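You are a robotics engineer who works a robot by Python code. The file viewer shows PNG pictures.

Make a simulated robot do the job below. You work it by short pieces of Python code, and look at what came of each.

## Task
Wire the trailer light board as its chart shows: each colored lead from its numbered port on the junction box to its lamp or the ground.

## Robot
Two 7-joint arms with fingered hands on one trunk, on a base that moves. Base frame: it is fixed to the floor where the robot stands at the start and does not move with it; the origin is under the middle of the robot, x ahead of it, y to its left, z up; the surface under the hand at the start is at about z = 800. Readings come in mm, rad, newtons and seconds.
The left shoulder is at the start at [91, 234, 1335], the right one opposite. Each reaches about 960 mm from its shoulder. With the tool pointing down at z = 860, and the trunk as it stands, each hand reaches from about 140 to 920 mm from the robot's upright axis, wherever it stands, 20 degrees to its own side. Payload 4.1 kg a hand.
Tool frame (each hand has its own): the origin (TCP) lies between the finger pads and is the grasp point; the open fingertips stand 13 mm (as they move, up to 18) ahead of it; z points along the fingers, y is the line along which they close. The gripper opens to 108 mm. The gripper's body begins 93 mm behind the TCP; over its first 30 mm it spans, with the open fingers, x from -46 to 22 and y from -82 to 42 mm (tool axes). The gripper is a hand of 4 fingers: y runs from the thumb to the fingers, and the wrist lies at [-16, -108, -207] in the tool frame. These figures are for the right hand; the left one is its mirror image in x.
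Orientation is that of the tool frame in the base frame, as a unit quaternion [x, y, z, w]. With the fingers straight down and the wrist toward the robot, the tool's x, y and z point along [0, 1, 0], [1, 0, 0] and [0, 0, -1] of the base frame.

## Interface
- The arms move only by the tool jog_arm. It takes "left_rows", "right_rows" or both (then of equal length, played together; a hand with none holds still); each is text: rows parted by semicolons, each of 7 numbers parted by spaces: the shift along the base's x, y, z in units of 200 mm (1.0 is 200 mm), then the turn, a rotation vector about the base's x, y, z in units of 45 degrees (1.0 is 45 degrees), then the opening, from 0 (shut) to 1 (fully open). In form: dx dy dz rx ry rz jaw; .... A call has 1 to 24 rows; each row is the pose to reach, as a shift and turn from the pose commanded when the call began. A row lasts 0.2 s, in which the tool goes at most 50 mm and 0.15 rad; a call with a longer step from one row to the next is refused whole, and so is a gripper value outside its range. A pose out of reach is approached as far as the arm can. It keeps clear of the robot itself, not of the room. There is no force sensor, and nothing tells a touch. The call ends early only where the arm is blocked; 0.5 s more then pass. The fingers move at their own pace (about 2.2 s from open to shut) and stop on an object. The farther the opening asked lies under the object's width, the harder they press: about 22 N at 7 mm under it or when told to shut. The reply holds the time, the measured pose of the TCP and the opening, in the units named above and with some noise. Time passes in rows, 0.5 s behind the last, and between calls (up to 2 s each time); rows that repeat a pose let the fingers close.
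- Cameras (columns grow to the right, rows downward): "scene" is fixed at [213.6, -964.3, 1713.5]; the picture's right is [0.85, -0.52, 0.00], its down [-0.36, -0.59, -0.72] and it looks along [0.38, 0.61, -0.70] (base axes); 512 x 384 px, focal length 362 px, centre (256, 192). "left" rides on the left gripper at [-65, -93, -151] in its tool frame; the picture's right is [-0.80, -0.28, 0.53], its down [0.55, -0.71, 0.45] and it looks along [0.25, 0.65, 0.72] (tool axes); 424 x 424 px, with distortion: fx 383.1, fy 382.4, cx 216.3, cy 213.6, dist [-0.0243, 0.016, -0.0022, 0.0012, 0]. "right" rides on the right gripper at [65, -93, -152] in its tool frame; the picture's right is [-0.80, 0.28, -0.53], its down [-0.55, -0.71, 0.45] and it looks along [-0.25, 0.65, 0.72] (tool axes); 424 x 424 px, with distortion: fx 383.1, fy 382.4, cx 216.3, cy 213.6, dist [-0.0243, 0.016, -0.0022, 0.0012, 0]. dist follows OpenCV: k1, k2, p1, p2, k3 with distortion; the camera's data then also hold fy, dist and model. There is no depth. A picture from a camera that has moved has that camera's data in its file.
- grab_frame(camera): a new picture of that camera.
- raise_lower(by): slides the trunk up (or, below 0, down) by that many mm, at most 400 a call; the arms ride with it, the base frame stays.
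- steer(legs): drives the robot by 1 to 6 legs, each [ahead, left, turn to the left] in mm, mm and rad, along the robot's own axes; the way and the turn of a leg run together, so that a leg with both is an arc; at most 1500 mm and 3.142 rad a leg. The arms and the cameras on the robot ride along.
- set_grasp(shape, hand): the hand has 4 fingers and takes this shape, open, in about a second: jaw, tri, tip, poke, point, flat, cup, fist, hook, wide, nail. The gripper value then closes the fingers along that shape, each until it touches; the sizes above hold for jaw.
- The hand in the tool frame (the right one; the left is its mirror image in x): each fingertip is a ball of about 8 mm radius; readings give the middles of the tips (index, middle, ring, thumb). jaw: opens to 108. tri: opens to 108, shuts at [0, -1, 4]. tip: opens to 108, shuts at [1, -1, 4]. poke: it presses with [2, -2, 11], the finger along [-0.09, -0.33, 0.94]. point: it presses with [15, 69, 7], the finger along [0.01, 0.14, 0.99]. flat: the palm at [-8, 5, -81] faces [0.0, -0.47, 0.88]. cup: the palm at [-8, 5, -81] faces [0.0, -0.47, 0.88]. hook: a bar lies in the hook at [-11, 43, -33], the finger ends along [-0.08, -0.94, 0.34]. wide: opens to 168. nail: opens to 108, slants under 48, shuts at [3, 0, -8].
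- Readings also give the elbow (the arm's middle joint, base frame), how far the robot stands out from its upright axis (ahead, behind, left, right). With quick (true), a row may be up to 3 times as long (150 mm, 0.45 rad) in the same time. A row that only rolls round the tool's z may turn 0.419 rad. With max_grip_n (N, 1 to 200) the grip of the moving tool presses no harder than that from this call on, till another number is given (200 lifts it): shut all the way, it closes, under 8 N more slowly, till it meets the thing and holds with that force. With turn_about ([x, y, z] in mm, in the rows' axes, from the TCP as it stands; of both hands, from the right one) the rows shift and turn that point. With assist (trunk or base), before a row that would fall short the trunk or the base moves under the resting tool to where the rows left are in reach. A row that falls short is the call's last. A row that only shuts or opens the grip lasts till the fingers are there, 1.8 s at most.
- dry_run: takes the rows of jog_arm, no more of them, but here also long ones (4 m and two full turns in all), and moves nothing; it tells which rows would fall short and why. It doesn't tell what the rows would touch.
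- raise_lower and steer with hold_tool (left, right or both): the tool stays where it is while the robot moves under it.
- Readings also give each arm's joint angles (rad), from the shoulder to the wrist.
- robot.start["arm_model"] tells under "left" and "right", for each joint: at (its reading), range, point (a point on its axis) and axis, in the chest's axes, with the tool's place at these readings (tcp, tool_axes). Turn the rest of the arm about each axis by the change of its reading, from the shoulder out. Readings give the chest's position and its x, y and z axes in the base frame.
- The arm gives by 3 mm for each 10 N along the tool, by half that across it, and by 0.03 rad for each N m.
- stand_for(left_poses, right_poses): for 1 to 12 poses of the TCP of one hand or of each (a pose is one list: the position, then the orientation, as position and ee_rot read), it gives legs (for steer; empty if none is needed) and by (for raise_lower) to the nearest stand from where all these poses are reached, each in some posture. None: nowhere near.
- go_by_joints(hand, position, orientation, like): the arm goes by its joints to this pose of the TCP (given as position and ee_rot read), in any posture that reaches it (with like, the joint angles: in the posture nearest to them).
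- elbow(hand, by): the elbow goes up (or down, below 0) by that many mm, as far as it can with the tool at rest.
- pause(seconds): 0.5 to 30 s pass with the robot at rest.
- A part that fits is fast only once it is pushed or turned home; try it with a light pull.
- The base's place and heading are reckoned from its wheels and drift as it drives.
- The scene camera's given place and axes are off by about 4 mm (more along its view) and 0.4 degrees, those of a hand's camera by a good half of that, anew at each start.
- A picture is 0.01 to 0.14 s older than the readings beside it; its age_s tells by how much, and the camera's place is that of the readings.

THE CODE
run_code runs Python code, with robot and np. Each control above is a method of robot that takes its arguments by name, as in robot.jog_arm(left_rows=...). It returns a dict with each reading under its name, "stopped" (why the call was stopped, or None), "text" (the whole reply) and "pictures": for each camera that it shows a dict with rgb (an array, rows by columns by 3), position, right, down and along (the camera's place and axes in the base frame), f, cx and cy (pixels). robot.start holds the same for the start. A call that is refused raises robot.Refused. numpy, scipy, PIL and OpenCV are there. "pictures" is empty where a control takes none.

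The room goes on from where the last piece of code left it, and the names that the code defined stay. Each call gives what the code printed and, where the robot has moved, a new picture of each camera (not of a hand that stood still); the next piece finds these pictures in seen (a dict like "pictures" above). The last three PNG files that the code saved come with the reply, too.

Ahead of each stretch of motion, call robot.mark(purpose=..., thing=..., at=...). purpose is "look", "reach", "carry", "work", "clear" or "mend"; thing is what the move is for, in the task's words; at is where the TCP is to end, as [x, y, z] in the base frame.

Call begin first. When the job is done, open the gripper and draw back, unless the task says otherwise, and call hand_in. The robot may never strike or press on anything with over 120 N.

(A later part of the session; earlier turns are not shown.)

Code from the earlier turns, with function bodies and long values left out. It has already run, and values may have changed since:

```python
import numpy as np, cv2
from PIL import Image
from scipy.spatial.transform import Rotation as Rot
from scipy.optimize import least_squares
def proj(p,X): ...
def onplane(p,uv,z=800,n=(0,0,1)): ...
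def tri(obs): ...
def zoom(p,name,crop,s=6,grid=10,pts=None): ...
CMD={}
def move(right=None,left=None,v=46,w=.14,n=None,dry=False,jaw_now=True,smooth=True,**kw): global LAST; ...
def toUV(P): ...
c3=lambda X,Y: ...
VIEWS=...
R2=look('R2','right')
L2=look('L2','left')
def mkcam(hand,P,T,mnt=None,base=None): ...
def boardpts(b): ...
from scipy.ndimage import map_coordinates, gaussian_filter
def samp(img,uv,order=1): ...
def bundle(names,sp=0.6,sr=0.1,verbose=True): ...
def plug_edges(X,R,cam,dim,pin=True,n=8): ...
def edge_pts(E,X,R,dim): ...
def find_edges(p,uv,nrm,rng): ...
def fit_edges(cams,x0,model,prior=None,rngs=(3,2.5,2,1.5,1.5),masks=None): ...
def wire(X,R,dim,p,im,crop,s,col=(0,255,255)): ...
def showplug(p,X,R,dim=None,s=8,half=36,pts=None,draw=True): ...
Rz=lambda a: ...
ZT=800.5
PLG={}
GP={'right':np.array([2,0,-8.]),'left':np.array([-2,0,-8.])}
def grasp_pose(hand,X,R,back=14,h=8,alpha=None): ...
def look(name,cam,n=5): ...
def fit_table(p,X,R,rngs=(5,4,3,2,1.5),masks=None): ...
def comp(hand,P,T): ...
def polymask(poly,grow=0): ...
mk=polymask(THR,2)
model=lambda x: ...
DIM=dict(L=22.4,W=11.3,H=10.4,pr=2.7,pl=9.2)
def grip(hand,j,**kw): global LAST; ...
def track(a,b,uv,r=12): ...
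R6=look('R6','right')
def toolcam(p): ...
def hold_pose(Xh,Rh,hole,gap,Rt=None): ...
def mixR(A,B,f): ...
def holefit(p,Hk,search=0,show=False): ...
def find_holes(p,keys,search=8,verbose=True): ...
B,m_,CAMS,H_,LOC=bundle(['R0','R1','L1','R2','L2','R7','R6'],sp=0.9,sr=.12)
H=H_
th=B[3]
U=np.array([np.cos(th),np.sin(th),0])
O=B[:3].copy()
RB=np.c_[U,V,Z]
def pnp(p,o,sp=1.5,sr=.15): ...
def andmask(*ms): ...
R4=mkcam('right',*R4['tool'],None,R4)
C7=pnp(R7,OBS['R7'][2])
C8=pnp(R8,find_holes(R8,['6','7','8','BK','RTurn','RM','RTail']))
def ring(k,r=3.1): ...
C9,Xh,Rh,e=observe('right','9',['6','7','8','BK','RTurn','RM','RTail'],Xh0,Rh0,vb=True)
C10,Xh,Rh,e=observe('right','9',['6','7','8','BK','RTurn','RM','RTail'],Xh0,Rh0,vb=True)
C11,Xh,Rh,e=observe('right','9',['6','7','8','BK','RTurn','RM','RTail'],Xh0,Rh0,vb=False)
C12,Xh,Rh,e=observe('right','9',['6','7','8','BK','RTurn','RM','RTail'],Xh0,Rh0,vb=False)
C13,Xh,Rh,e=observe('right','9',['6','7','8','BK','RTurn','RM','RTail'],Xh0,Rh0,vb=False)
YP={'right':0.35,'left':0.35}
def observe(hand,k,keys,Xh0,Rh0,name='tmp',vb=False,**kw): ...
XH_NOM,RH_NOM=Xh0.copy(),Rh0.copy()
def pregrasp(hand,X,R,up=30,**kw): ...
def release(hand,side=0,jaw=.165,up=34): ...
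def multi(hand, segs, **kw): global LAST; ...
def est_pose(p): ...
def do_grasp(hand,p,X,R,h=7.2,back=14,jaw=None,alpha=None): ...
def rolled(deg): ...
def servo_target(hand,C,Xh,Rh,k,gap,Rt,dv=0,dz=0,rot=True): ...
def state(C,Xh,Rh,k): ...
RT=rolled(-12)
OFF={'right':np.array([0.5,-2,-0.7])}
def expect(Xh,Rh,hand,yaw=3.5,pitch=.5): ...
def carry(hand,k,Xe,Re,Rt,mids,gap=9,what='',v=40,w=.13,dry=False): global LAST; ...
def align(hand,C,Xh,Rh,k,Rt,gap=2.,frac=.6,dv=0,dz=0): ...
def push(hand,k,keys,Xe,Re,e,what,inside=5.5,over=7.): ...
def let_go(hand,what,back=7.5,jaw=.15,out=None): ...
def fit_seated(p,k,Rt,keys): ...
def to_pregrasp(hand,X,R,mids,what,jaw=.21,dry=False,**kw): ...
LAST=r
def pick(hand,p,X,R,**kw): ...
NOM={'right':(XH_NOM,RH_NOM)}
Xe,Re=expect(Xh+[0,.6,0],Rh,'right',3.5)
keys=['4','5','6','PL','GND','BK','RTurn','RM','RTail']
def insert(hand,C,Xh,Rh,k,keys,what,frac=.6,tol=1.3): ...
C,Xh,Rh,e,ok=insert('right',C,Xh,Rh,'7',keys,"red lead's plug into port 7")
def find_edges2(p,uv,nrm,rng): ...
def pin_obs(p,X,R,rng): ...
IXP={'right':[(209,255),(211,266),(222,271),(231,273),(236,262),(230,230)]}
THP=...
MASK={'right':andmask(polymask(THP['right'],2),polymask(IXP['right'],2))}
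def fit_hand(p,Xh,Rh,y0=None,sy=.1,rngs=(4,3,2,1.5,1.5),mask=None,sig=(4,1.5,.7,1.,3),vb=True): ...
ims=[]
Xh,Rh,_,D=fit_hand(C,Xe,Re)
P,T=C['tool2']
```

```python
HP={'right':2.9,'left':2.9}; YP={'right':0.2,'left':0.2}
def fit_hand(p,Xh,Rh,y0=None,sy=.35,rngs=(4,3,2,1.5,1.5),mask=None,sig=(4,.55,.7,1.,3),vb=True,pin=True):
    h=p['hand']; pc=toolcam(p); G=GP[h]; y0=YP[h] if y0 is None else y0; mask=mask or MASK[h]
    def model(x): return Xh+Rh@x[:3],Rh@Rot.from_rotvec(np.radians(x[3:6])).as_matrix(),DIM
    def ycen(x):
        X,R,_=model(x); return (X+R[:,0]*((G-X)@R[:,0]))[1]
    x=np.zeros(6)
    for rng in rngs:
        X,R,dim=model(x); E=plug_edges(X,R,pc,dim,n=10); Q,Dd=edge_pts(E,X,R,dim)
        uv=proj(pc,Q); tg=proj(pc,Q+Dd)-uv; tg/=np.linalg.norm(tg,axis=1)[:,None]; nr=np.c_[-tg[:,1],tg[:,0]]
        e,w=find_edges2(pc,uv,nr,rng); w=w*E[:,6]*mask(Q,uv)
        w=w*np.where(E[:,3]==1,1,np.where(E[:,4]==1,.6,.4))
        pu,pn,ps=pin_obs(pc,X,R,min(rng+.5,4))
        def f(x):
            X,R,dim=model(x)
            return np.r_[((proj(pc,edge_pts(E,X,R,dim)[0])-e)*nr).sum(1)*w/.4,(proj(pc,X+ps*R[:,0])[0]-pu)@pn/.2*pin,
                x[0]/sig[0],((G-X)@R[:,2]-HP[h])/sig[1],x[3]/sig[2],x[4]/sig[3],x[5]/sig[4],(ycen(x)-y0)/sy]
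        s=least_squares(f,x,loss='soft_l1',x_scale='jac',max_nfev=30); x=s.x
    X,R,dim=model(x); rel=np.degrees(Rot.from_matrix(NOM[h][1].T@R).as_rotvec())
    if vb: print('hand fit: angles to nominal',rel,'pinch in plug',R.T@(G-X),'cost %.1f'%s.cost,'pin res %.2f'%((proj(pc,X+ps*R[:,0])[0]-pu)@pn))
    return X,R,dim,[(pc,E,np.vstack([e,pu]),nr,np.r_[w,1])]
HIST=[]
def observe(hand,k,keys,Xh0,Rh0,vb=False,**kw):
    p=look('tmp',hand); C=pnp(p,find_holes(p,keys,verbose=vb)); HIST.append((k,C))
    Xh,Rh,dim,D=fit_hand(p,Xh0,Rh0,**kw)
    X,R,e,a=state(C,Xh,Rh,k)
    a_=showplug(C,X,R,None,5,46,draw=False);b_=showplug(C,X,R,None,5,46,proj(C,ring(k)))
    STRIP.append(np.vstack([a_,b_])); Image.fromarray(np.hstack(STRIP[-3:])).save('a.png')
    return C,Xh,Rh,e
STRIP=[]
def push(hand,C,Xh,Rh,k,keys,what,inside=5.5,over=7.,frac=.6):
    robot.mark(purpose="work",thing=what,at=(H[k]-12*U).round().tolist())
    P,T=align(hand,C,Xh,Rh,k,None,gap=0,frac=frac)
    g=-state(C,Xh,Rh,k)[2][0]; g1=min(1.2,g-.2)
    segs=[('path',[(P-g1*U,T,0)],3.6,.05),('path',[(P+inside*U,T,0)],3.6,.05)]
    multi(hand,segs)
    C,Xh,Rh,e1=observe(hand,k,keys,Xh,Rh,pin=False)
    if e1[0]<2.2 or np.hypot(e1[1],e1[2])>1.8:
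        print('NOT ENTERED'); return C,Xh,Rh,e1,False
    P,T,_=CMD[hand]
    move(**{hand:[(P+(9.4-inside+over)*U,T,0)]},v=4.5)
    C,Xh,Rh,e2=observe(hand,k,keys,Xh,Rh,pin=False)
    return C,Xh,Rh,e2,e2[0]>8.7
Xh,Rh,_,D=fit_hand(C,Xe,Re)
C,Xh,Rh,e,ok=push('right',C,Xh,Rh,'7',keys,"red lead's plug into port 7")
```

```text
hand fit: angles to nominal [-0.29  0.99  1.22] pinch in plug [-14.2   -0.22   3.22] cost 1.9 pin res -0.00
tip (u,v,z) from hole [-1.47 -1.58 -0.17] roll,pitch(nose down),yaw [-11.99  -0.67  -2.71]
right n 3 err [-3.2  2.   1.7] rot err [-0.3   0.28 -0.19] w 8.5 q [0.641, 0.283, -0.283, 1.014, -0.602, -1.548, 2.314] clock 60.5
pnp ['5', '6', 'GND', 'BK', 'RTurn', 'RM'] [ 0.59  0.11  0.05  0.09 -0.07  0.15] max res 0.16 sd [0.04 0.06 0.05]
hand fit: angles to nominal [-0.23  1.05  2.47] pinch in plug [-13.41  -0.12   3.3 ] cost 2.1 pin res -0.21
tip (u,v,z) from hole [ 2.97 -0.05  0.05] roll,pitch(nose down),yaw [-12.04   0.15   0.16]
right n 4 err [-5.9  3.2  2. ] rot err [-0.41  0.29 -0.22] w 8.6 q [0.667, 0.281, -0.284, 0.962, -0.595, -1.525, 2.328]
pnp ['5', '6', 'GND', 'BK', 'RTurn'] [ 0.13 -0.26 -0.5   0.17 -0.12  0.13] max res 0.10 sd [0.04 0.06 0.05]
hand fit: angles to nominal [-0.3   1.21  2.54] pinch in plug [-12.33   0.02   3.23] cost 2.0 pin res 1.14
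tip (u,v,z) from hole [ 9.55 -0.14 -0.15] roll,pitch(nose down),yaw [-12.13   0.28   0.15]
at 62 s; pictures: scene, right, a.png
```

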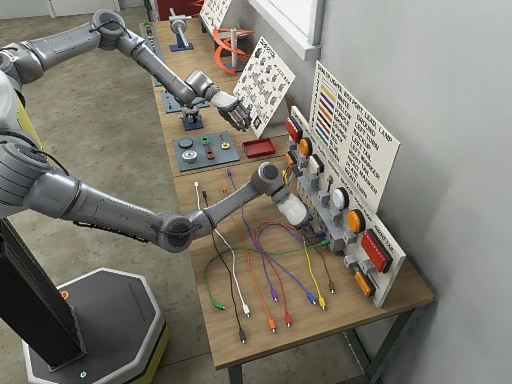

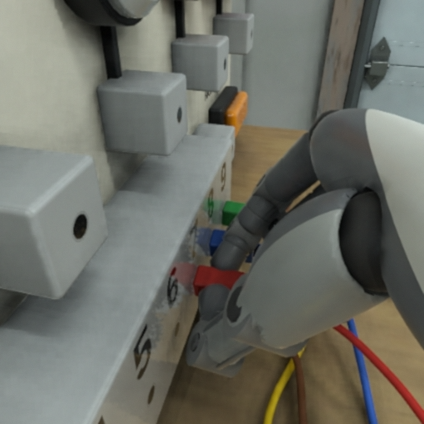

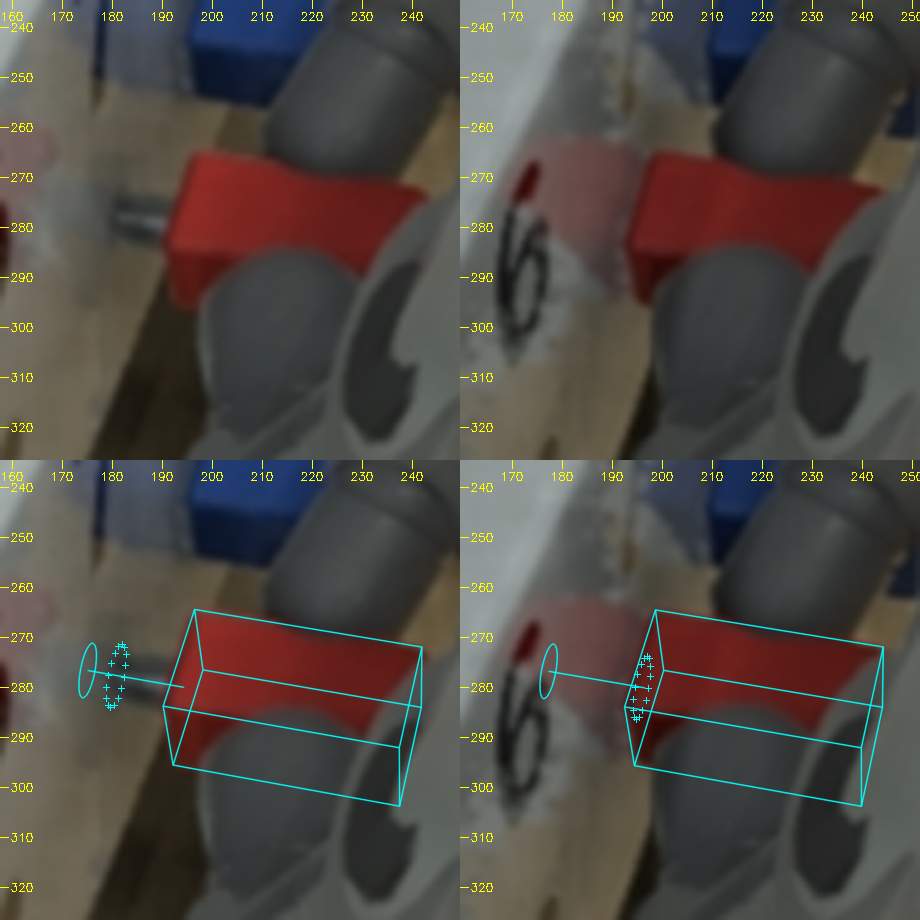

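```python
let_go('right',"red lead's plug in port 7")
Rg=look('Rg','right'); zoom(Rg,'b.png',(100,200,330,400),3,20)
PLG['black']=fit_table(mkcam('right',*VIEWS['R2'][2],None,R2),*PLG['black'])
p,X,R=to_pregrasp('right',*PLG['black'],[(-130,10,905,.35),(-285,170,890,.9)],"black lead's left plug",jaw=.19)
print(LAST['right_elbow'])
```

```text
right n 7 err [-2.   0.9  2.2] rot err [-0.13  0.16  0.  ] w 16.5 q [0.618, 0.288, -0.255, 1.145, -0.614, -1.618, 2.236] clock 64.5
right n 15 err [-0.2  1.3  0.2] rot err [-0.04 -0.13 -0.05] w 20.1 q [0.089, 0.379, -0.661, 2.201, -0.009, -1.23, 1.339]
plug moved [-0.22  0.97  0.  ] yaw 73.6031571471525 uv [-317.36  240.17  805.7 ]
[131.7, -359.6, 858.6]
at 69 s; pictures: scene, right, b.png, a.png
```

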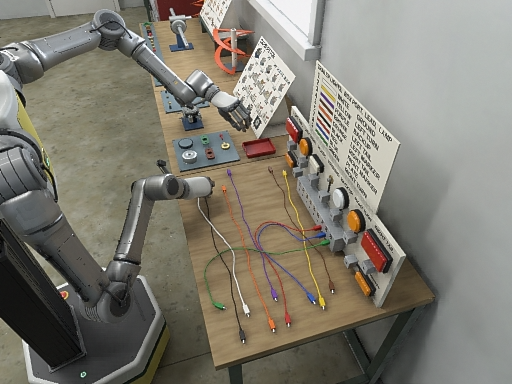

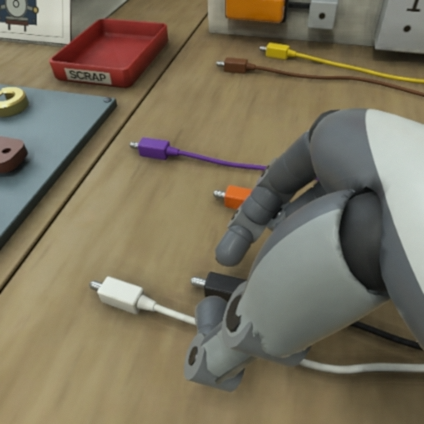

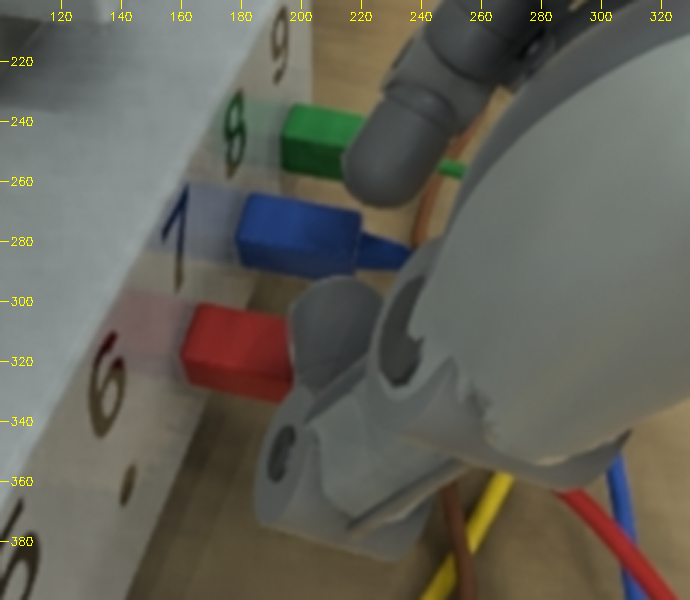

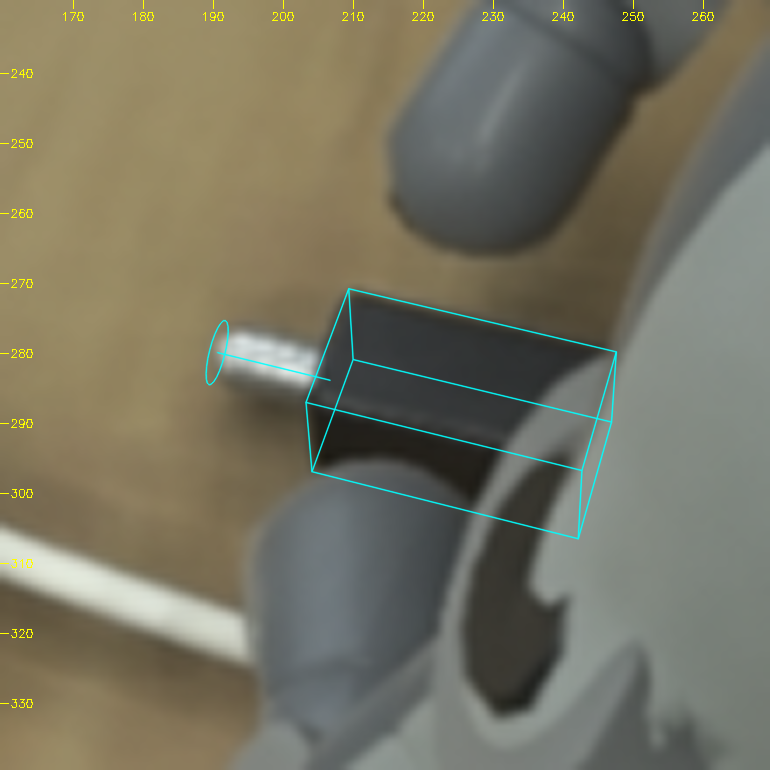

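```python
Q=onplane(p,[(160,308),(194,321),(305,364)],ZT+2); print((Q-X)@R)
def pick(hand,p,X,R,**kw):
    G=do_grasp(hand,p,X,R,**kw)
    Xn,Rn=NOM[hand]
    Xh,Rh,_,D=fit_hand(G,Xn,Rn,sy=.6)
    Image.fromarray(showplug(toolcam(G),Xh,Rh,None,6,46,D[0][2][D[0][4]>.1])).save('b.png')
    pin=Rh.T@(GP[hand]-Xh); ok=7<LAST[hand+'_width']<14 and -17.5<pin[0]<-11.5 and pin[2]<4.2 and abs(pin[1])<1.6
    print('hold ok',ok)
    return Xh,Rh,ok
Xh,Rh,ok=pick('right',p,X,R)
def nominal_held(hand,Xh,Rh,yaw=2.2):
    # what the full squeeze makes of it: centred, a little turned
    sg=1 if hand=='right' else -1; Rn=NOM[hand][1]
    R=Rn@Rot.from_rotvec(np.radians([0,.4,sg*yaw])).as_matrix(); back=(GP[hand]-Xh)@Rh[:,0]
    return GP[hand]+[0,YP[hand],0]-R@[back-.3,0,HP[hand]],R
if ok:
    Xe,Re=nominal_held('right',Xh,Rh)
    OFF['right']=np.array([0.9,-2.2,-1.2])
    carry('right','6',Xe,Re,RT,[(-300,170,915,.25),(-170,50,930,.8)],gap=5.5,what="black lead's plug to port 6")
    keys=['3','4','5','PL','GND','BK','RTurn','RM']; STRIP=[]
    C,Xh,Rh,e=observe('right','6',keys,Xe,Re)
    print('offset',CMD['right'][0]-C['tool2'][0],LAST['right_elbow'])
```

```text
[[ 20.94  20.31  -3.2 ]
 [  0.18  22.52  -3.2 ]
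 [-60.41  29.46  -3.2 ]]
offset [ 0.15 -1.31 -0.54]
right n 5 err [-0.4  1.7  1.6] rot err [ 0.01  0.04 -0.21] w 9.0 q [0.082, 0.372, -0.646, 2.1, -0.007, -1.131, 1.328] clock 70.5
[[  3.1  11.4  -7.1]
 [  0.9 -13.9  -8.7]]
hand fit: angles to nominal [-0.17  0.53  4.42] pinch in plug [-14.79  -0.06   3.02] cost 6.6 pin res 0.20
hold ok True
right n 20 err [-1.4  1.5  0.9] rot err [-0.07  0.18 -0.23] w 5.8 q [0.648, 0.222, -0.265, 1.014, -0.658, -1.583, 2.306] clock 75.0
pnp ['4', '5', 'GND', 'BK', 'RTurn', 'RM'] [ 0.98 -0.15  0.13  0.03 -0.12  0.2 ] max res 0.38 sd [0.04 0.07 0.06]
hand fit: angles to nominal [-0.59  0.58  4.31] pinch in plug [-15.74  -0.61   3.68] cost 8.7 pin res -0.05
tip (u,v,z) from hole [-4.24  0.76 -1.37] roll,pitch(nose down),yaw [-12.63   0.7    1.99]
offset [ 0.45 -1.33 -1.07] [339.0, -286.0, 938.8]
at 75 s; pictures: scene, right, b.png, a.png
```

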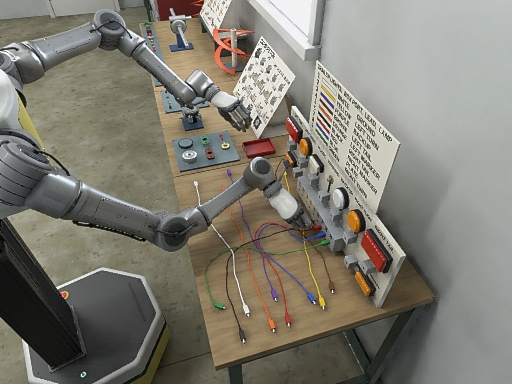

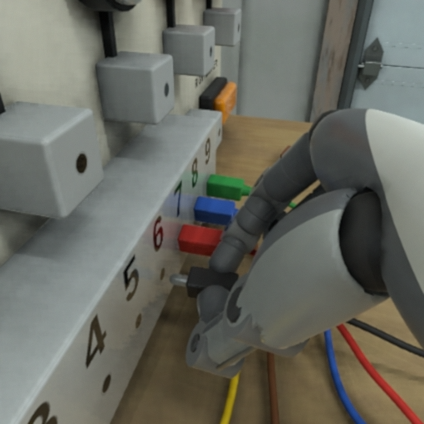

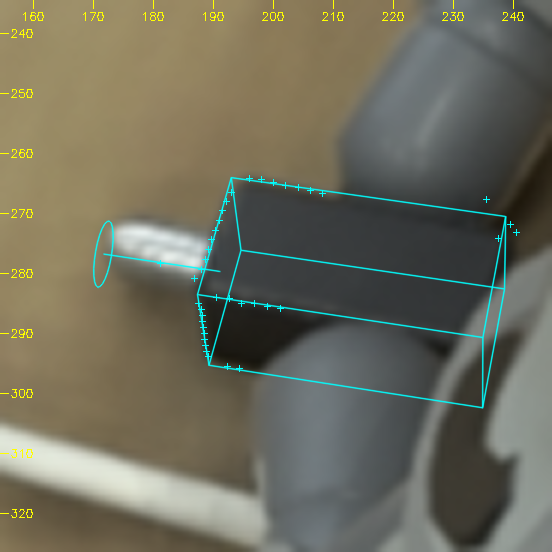

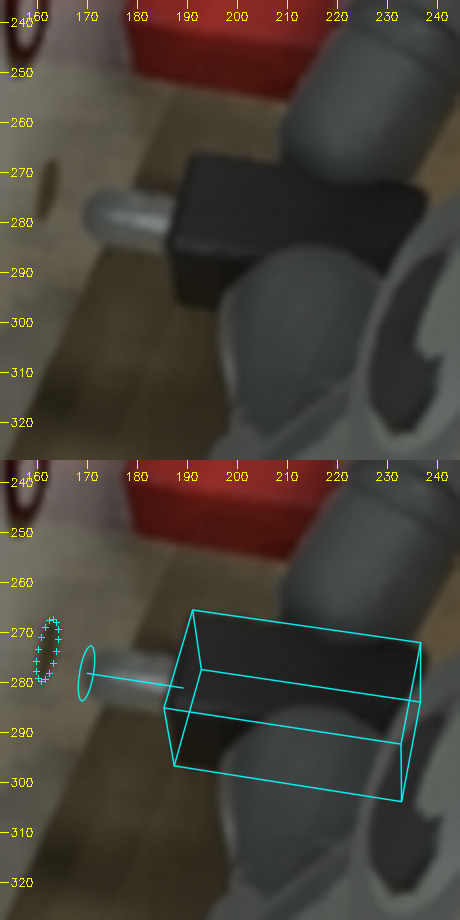

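```python
print(C['tips'][[0,3]])
C,Xh,Rh,e,ok=push('right',C,Xh,Rh,'6',keys,"black lead's plug into port 6"); print(ok)
```

```text
[[  2.9   8.5  -7.7]
 [  1.3 -12.8  -9.1]]
tip (u,v,z) from hole [-4.24  0.76 -1.37] roll,pitch(nose down),yaw [-12.63   0.7    1.99]
right n 3 err [-1.7  0.5 -0.2] rot err [-0.2   0.12 -0.01] w 6.7 q [0.681, 0.22, -0.264, 0.951, -0.656, -1.571, 2.335] clock 76.3
pnp ['4', '5', 'GND', 'BK', 'RTurn'] [ 0.65  0.93  0.93  0.02 -0.05  0.16] max res 0.07 sd [0.04 0.07 0.05]
hand fit: angles to nominal [-0.71  0.69  4.72] pinch in plug [-15.21  -0.14   3.86] cost 5.8 pin res -0.12
tip (u,v,z) from hole [ 4.39 -0.34 -0.45] roll,pitch(nose down),yaw [-12.9    0.45   1.36]
right n 4 err [-4.6  2.5  0.4] rot err [-0.2   0.12 -0.01] w 6.8 q [0.707, 0.218, -0.265, 0.899, -0.649, -1.55, 2.349]
pnp ['4', '5', 'GND', 'BK', 'RTurn'] [-0.63  0.45  0.26 -0.06  0.05  0.03] max res 0.45 sd [0.04 0.09 0.06]
hand fit: angles to nominal [-0.9   0.94  3.91] pinch in plug [-14.18  -0.05   3.56] cost 4.7 pin res 0.55
tip (u,v,z) from hole [ 9.77 -0.36 -0.25] roll,pitch(nose down),yaw [-13.17   0.59   0.38]
True
at 78 s; pictures: scene, right, a.png
```

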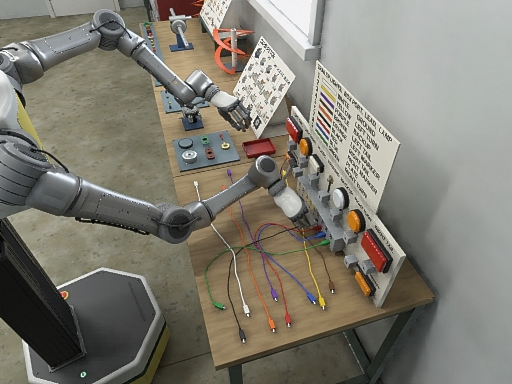

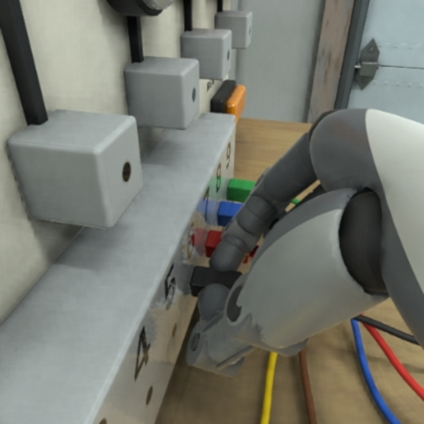

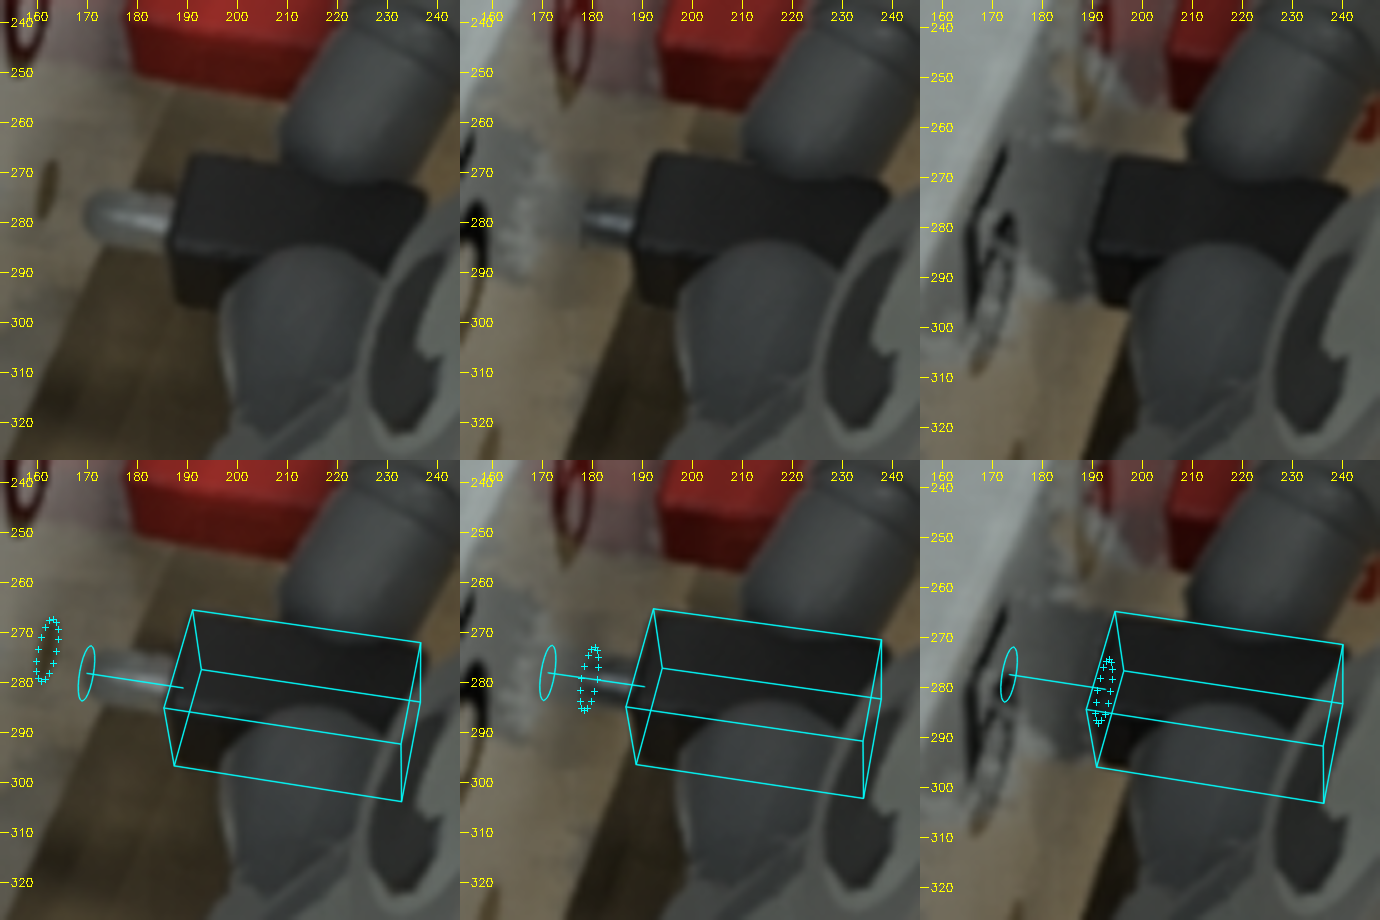

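```python
let_go('right',"black lead's plug in port 6")
Rg=look('Rg','right'); zoom(Rg,'c.png',(100,200,330,400),2.5,20)
PLG['orange']=fit_table(mkcam('right',*VIEWS['R2'][2],None,R2),*PLG['orange'])
p,X,R=to_pregrasp('right',*PLG['orange'],[(-120,40,900,.35),(-235,180,885,.9)],"orange lead's left plug",jaw=.21)
ok=np.linalg.norm(X-PLG['orange'][0])<3.5
if ok: Xh,Rh,ok=pick('right',p,X,R)
if ok:
    Xe,Re=nominal_held('right',Xh,Rh)
    OFF['right']=np.array([0.6,-1.8,-1.0])
    carry('right','5',Xe,Re,RT,[(-250,180,915,.25),(-160,70,930,.8)],gap=5.,what="orange lead's plug to port 5")
    keys=['2','3','4','PL','GND','BK','RTurn']; STRIP=[]
    C,Xh,Rh,e=observe('right','5',keys,Xe,Re)
    print('offset',CMD['right'][0]-C['tool2'][0],LAST['right_elbow'],C['tips'][[0,3]])
```

```text
right n 7 err [-1.4  0.9  0.9] rot err [-0.14  0.01  0.15] w 17.1 q [0.658, 0.223, -0.243, 1.084, -0.674, -1.644, 2.253] clock 80.2
right n 15 err [-1.5  1.8  0.5] rot err [-0.07  0.19 -0.02] w 23.1 q [0.218, 0.372, -0.562, 2.04, 0.161, -1.173, 1.239]
plug moved [2.74 0.25 0.  ] yaw 73.96457907640351 uv [-244.3   246.88  805.7 ]
offset [ 1.48 -1.78 -0.3 ]
right n 6 err [-2.5  1.8  2.2] rot err [-0.2   0.02  0.1 ] w 11.1 q [0.222, 0.353, -0.562, 1.927, 0.126, -1.086, 1.251] clock 85.6
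[[  3.4  12.2  -7.2]
 [  1.6 -13.3  -8.9]]
hand fit: angles to nominal [-0.23  0.15  0.97] pinch in plug [-14.43  -0.2    3.19] cost 5.5 pin res 0.85
hold ok True
right n 19 err [-0.9  1.7  1.1] rot err [-0.17 -0.11  0.04] w 7.5 q [0.682, 0.176, -0.272, 0.965, -0.681, -1.593, 2.332] clock 90.0
pnp ['3', '4', 'GND', 'BK', 'RTurn'] [ 1.03 -0.53  0.27  0.09  0.03  0.03] max res 0.17 sd [0.05 0.08 0.08]
hand fit: angles to nominal [0.2  0.13 1.87] pinch in plug [-14.67  -0.11   2.97] cost 2.1 pin res 0.03
tip (u,v,z) from hole [-4.21 -0.18  0.45] roll,pitch(nose down),yaw [-11.86  -0.43  -0.2 ]
offset [-0.11 -1.21 -1.41] [346.9, -267.2, 940.5] [[  2.2  11.1  -7.1]
 [  2.  -11.8  -8.4]]
at 90 s; pictures: scene, right, c.png, b.png, a.png
```

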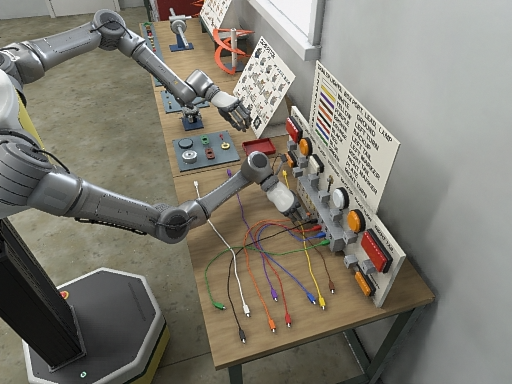

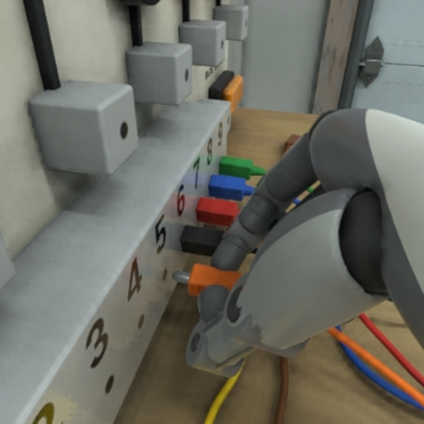

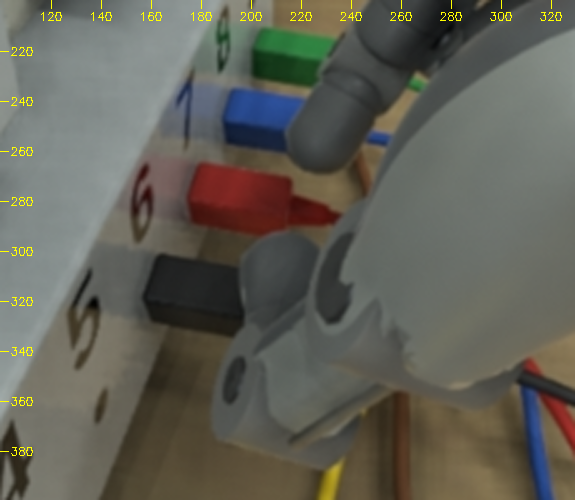

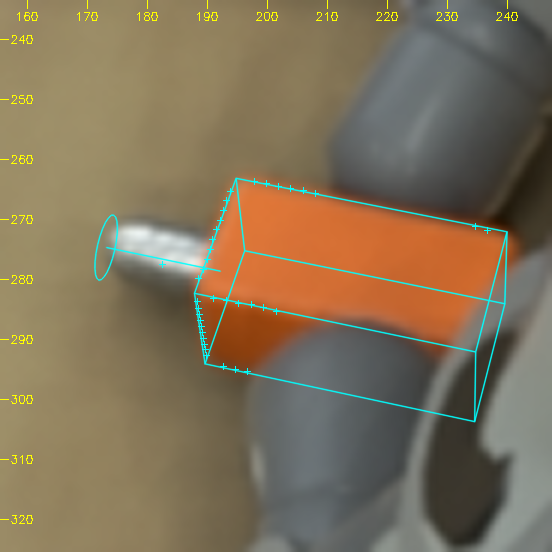

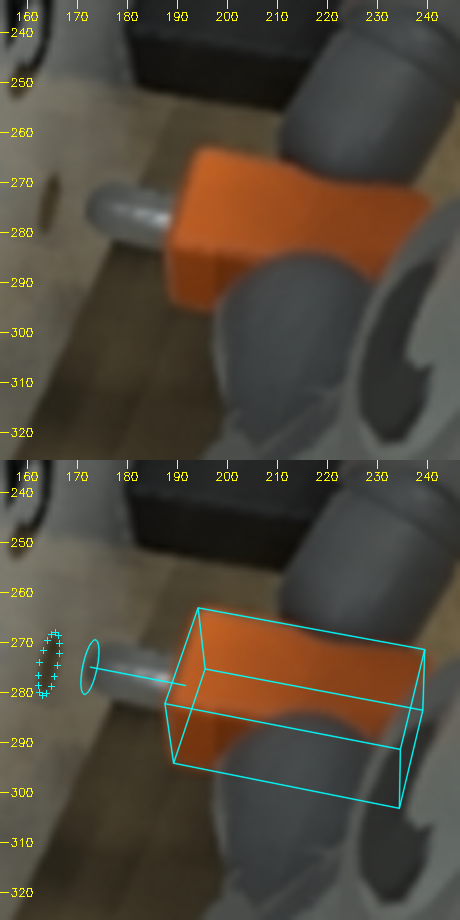

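```python
C,Xh,Rh,e,ok=push('right',C,Xh,Rh,'5',keys,"orange lead's plug into port 5"); print(ok)
cR2,cL2=CAMS['R2'],CAMS['L2']
for nm,a,b in [('LM lamp top right',(675,293),(793,779)),('LM lamp bottom right',(668,353),(845,818)),('LM lamp top left',(524,262),(725,922)),('LM lamp bottom left',(524,320),(790,970))]:
    X,er=tri([(cR2,c3(*a)),(cL2,c3(*b))]); print(nm,toUV(X),np.array(er).tolist())
for nm,uv in [('tail lamp bottom right',(765,47)),('board bottom left',(484,327))]:
    print(nm,[toUV(onplane(cR2,c3(*uv),O@U+u,U)[0]) for u in (12,20,42)])
for nm,a,b in (('brown',(816.6,-87.7),1.32),('yellow',(851.1,-135.4),1.15)):
    PLG[nm]=fit_table(cR2,np.r_[a,805.7]+[1.5,-.5,0],Rz(b)); print(nm,toUV(PLG[nm][0]),np.degrees(np.arctan2(PLG[nm][1][1,0],PLG[nm][1][0,0])-th))
zoom(L2,'b.png',(150,100,380,380),4,20)
```

```text
tip (u,v,z) from hole [-4.21 -0.18  0.45] roll,pitch(nose down),yaw [-11.86  -0.43  -0.2 ]
right n 3 err [-2.2  1.9  1.6] rot err [-0.21 -0.14 -0.12] w 8.2 q [0.707, 0.176, -0.272, 0.916, -0.674, -1.574, 2.344] clock 91.2
pnp ['3', '4', 'GND', 'BK', 'RTurn'] [ 0.3   0.03 -0.23 -0.01 -0.11  0.02] max res 0.12 sd [0.05 0.08 0.07]
hand fit: angles to nominal [0.25 0.09 2.51] pinch in plug [-13.93   0.02   2.99] cost 1.1 pin res -0.28
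tip (u,v,z) from hole [ 2.58  0.29 -0.01] roll,pitch(nose down),yaw [-11.92  -0.29   0.39]
right n 4 err [-5.8  2.   1.4] rot err [-0.28 -0.15 -0.26] w 8.4 q [0.735, 0.176, -0.272, 0.859, -0.665, -1.55, 2.36]
pnp ['3', '4', 'PL', 'GND', 'BK', 'RTurn'] [ 0.98  0.41 -0.02 -0.01 -0.1   0.07] max res 0.41 sd [0.04 0.11 0.06]
hand fit: angles to nominal [0.14 0.28 2.59] pinch in plug [-12.74   0.23   2.95] cost 0.9 pin res -0.20
tip (u,v,z) from hole [ 9.37 -0.17  0.  ] roll,pitch(nose down),yaw [-12.08  -0.09   0.34]
True
LM lamp top right [ 24.67 247.91 851.81] [[-0.1, 1.0], [-1.1, -0.3]]
LM lamp bottom right [ 23.57 247.49 825.63] [[0.0, -0.1], [0.1, 0.0]]
LM lamp top left [ 21.26 311.27 854.05] [[0.1, -1.3], [1.5, 0.4]]
LM lamp bottom left [ 22.   311.25 825.73] [[0.1, -0.8], [1.0, 0.3]]
tail lamp bottom right [array([ 12.  , 225.23, 957.19]), array([ 20.  , 226.62, 954.15]), array([ 42.  , 230.44, 945.78])]
board bottom left [array([ 12.  , 325.53, 823.06]), array([ 20.  , 328.99, 817.26]), array([ 42.  , 338.49, 801.3 ])]
brown [-49.18 295.23 805.7 ] 90.1894881321778
yellow [ -3.4  257.67 805.7 ] 80.60475063711725
at 92 s; pictures: scene, right, a.png, b.png
```

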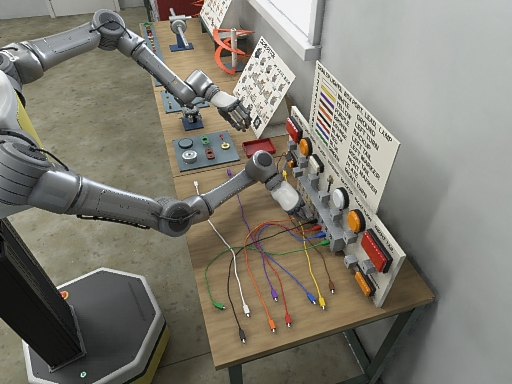

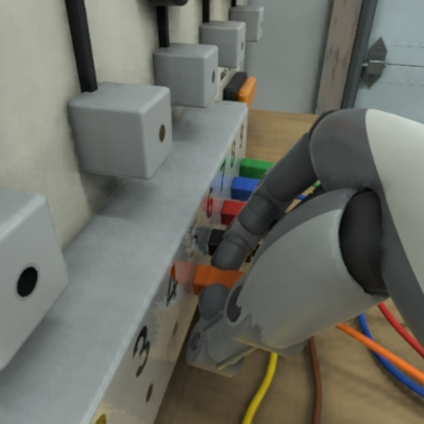

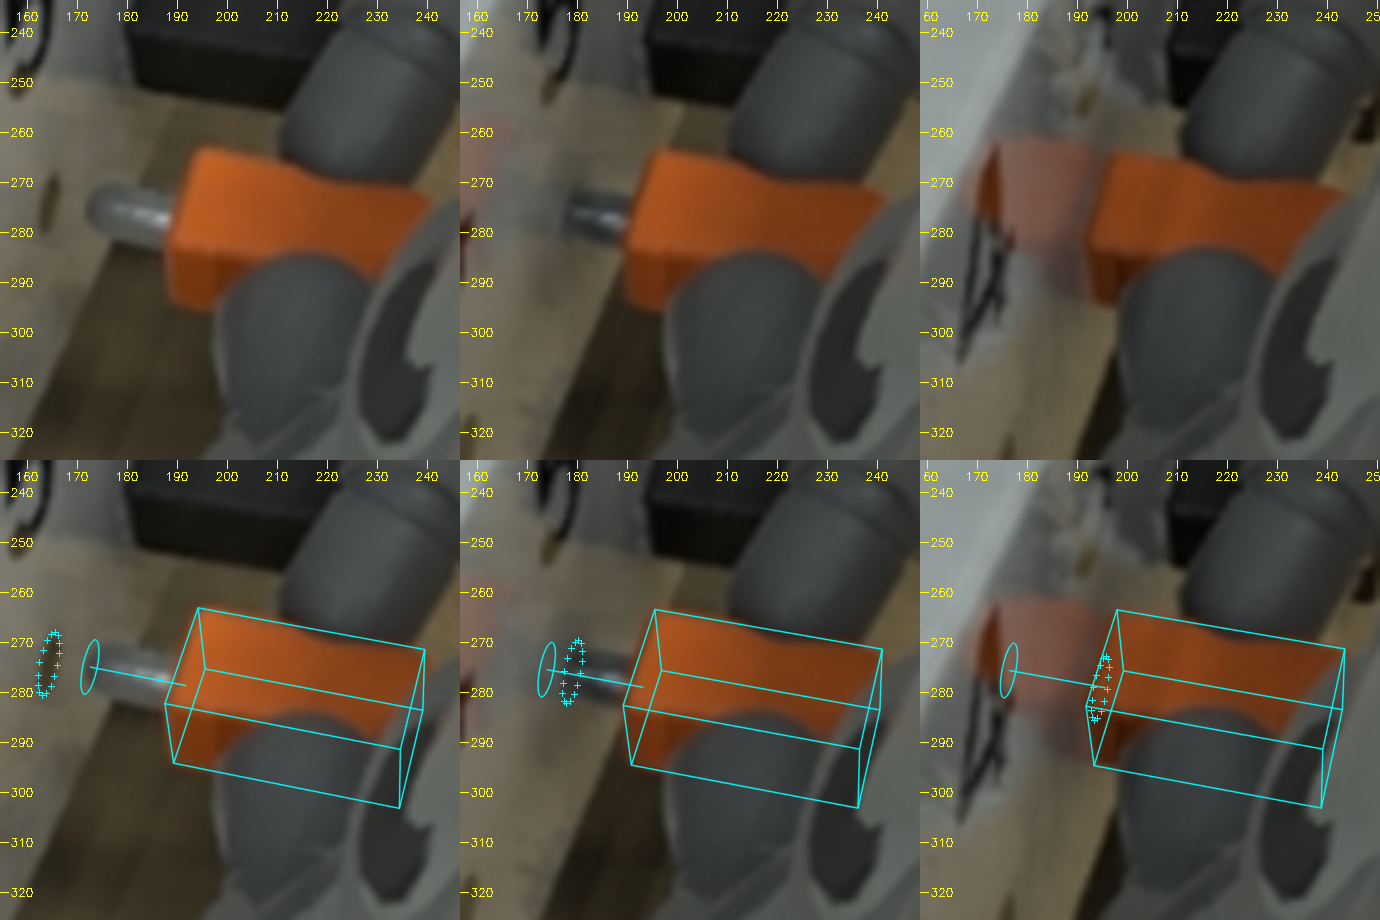

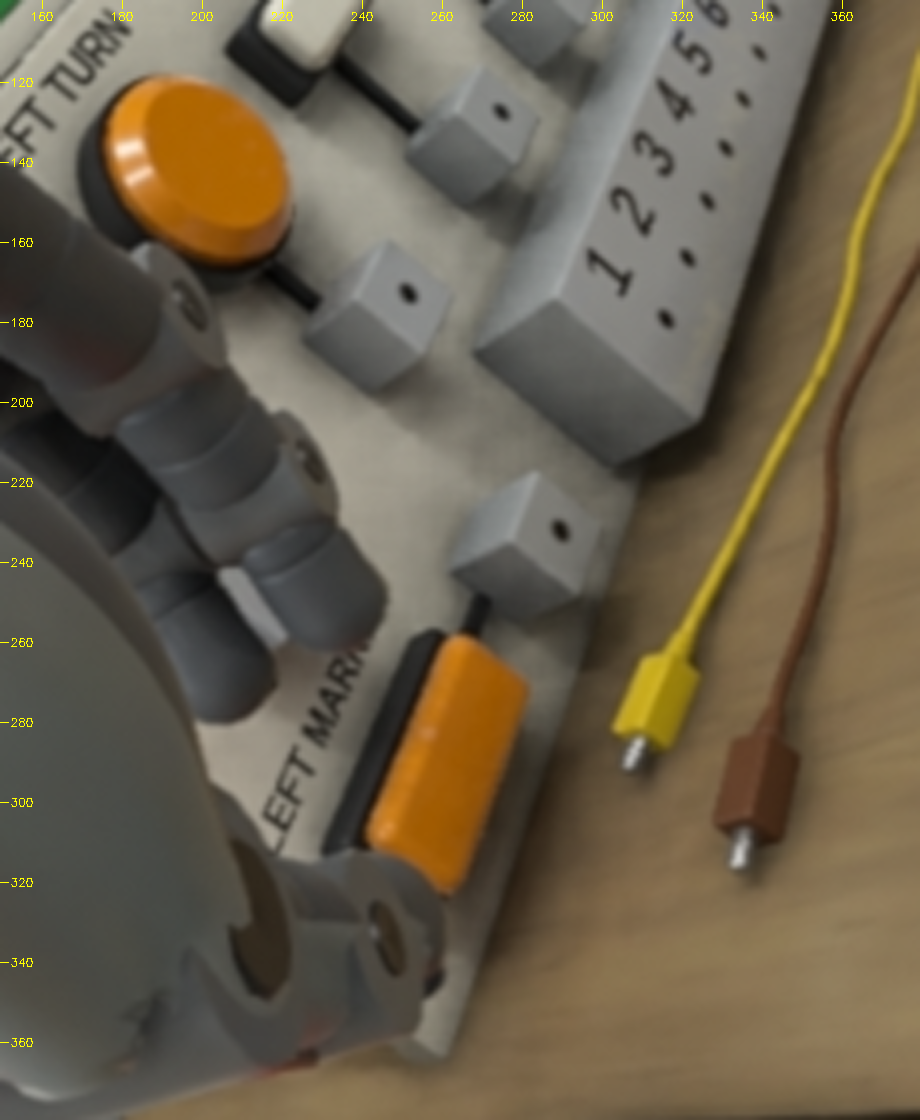

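```python
let_go('right',"orange lead's plug in port 5")
Rg=look('Rg','right'); zoom(Rg,'c.png',(100,200,330,400),2.5,20)
p,X,R=to_pregrasp('right',*PLG['brown'],[(-100,70,895,.35),(-105,210,875,.9)],"brown lead's left plug",jaw=.19)
Lb=look('Lb','left'); zoom(Lb,'b.png',(180,60,424,380),3,20)
print(LAST['right_elbow'])
```

```text
right n 7 err [-0.4  0.7  0.4] rot err [ 0.05  0.08 -0.07] w 17.2 q [0.686, 0.194, -0.272, 1.052, -0.665, -1.658, 2.265] clock 95.2
right n 15 err [-0.6  1.   0.2] rot err [ 0.05 -0.08  0.13] w 20.9 q [0.658, 0.309, -0.503, 1.346, 0.41, -0.915, 1.093]
plug moved [-0.07  0.41  0.  ] yaw 72.39479211537419 uv [-49.36 295.61 805.7 ]
[339.3, -310.0, 946.8]
at 99 s; pictures: scene, right, c.png, a.png, b.png
```

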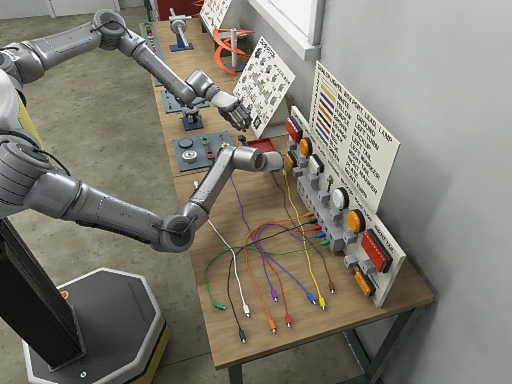

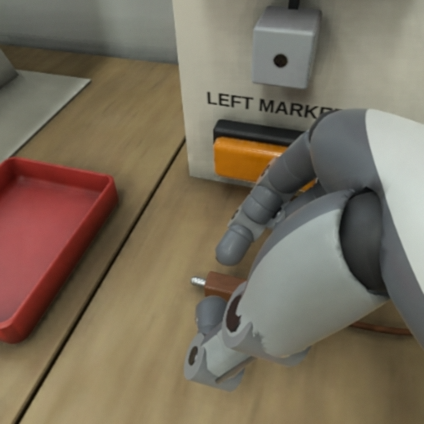

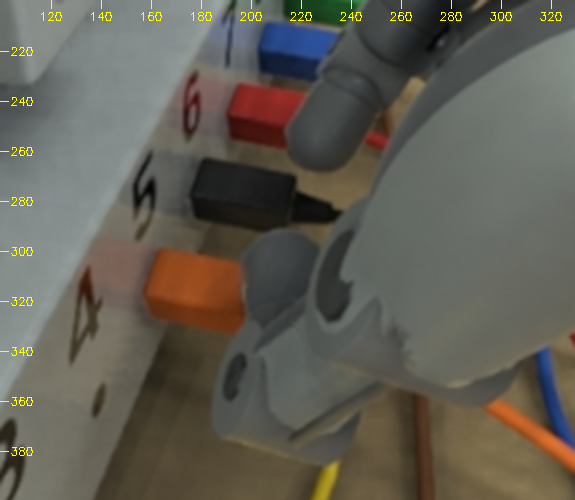

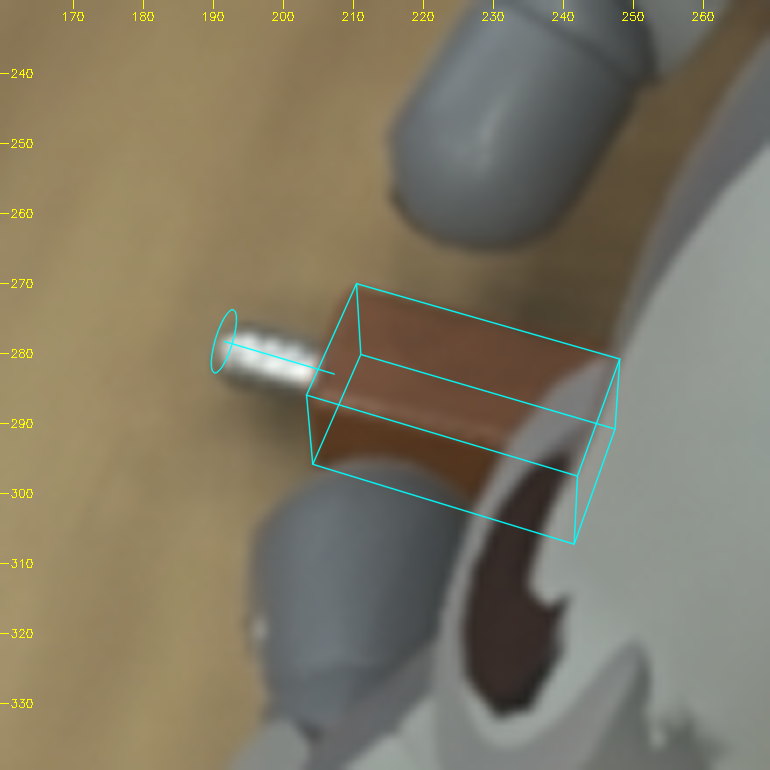

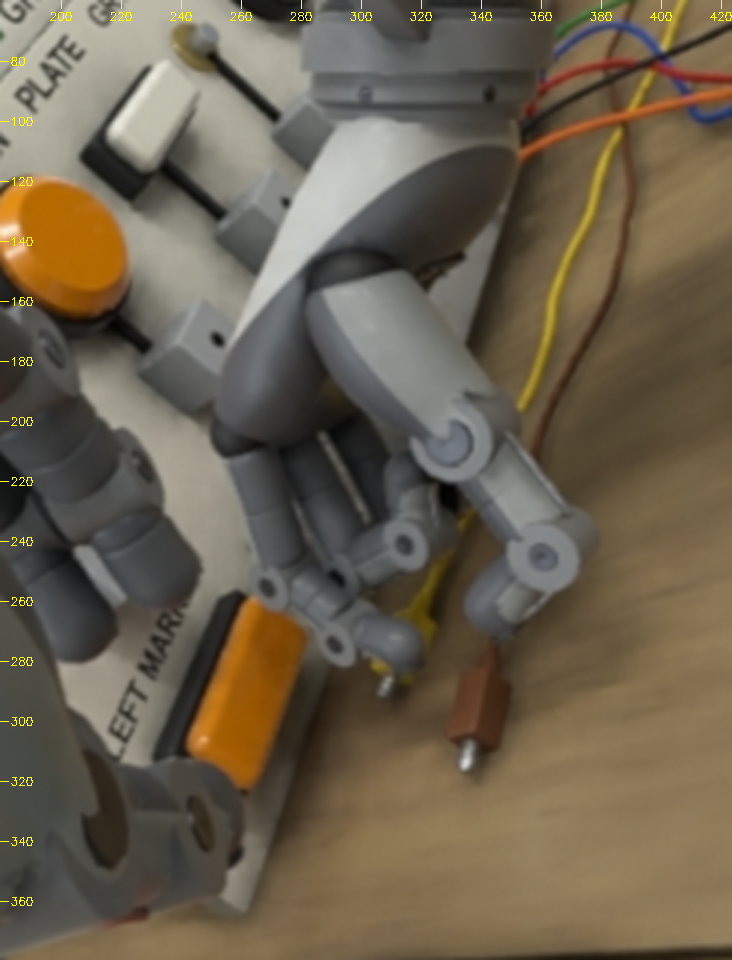

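```python
R=Rz(np.radians(75.3))
Xh,Rh,ok=pick('right',p,X,R)
if ok:
    Xe,Re=nominal_held('right',Xh,Rh)
    OFF['right']=np.array([0.2,-1.5,-1.2])
    carry('right','4',Xe,Re,RT,[(-125,235,880,.15),(-155,120,895,.7)],gap=5.,what="brown lead's plug to port 4")
    keys=['1','2','3','PL','GND','BK','RTurn']; STRIP=[]
    C,Xh,Rh,e=observe('right','4',keys,Xe,Re)
    print('offset',CMD['right'][0]-C['tool2'][0],LAST['right_elbow'],C['tips'][[0,3]])
```

```text
offset [ 0.57 -0.97 -0.55]
right n 5 err [0.  0.4 3. ] rot err [ 0.23 -0.27  0.06] w 6.0 q [0.684, 0.281, -0.506, 1.199, 0.421, -0.81, 1.058] clock 100.6
[[  2.7  11.2  -7.1]
 [  0.8 -13.2  -8.2]]
hand fit: angles to nominal [-0.63  0.14  5.65] pinch in plug [-15.5    0.22   2.03] cost 10.9 pin res 0.19
hold ok False
at 101 s; pictures: scene, right, b.png
```

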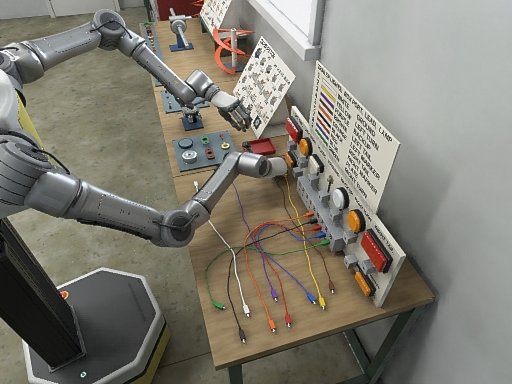

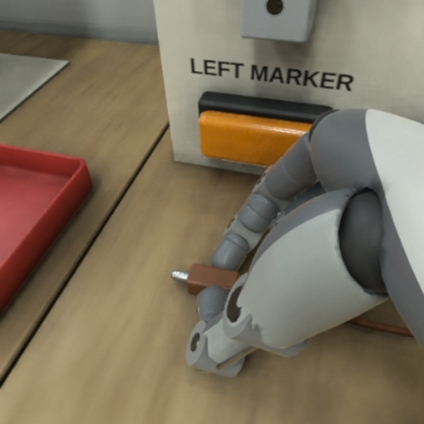

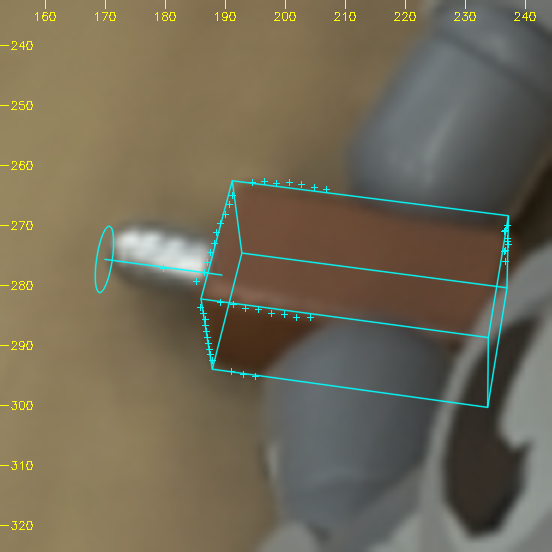

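```python
def pick(hand,p,X,R,**kw):
    G=do_grasp(hand,p,X,R,**kw)
    Xn,Rn=NOM[hand]
    Xh,Rh,_,D=fit_hand(G,Xn,Rn,sy=.6)
    Image.fromarray(showplug(toolcam(G),Xh,Rh,None,6,46,D[0][2][D[0][4]>.1])).save('b.png')
    pin=Rh.T@(GP[hand]-Xh); ok=21.5<G['tips'][0,1]-G['tips'][3,1]<30 and -17.5<pin[0]<-11.5 and pin[2]<4.2 and abs(pin[1])<1.6
    print('hold ok',ok)
    return Xh,Rh,ok
Xe,Re=nominal_held('right',Xh,Rh,3)
OFF['right']=np.array([0.2,-1.5,-1.2])
carry('right','4',Xe,Re,RT,[(-125,235,880,.15),(-155,120,895,.7)],gap=5.,what="brown lead's plug to port 4")
keys=['1','2','3','PL','GND','BK','RTurn']; STRIP=[]
C,Xh,Rh,e=observe('right','4',keys,Xe,Re)
print('offset',CMD['right'][0]-C['tool2'][0],LAST['right_elbow'],C['tips'][[0,3]])
Xh,Rh,_,D=fit_hand(C,Xe,Re)
Image.fromarray(showplug(toolcam(C),Xh,Rh,None,9,46,D[0][2][D[0][4]>.1])).save('b.png')
```

```text
right n 19 err [-0.9  2.7  1.7] rot err [-0.36 -0.07 -0.09] w 6.8 q [0.724, 0.143, -0.321, 0.904, -0.667, -1.632, 2.391] clock 104.9
pnp ['2', '3', 'PL', 'GND', 'BK', 'RTurn'] [ 0.38 -0.17 -0.39  0.05 -0.03  0.08] max res 0.07 sd [0.04 0.06 0.05]
hand fit: angles to nominal [-0.13  0.68  4.48] pinch in plug [-15.66   0.38   2.6 ] cost 6.7 pin res 0.10
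tip (u,v,z) from hole [-5.74  1.38  0.29] roll,pitch(nose down),yaw [-12.41   0.41   1.37]
offset [ 0.55 -2.48 -1.34] [353.7, -250.6, 952.1] [[  3.2  10.6  -7.3]
 [  1.4 -12.2  -8.6]]
hand fit: angles to nominal [-0.13  0.68  4.48] pinch in plug [-15.66   0.38   2.6 ] cost 6.7 pin res 0.10
at 105 s; pictures: scene, right, a.png, b.png
```

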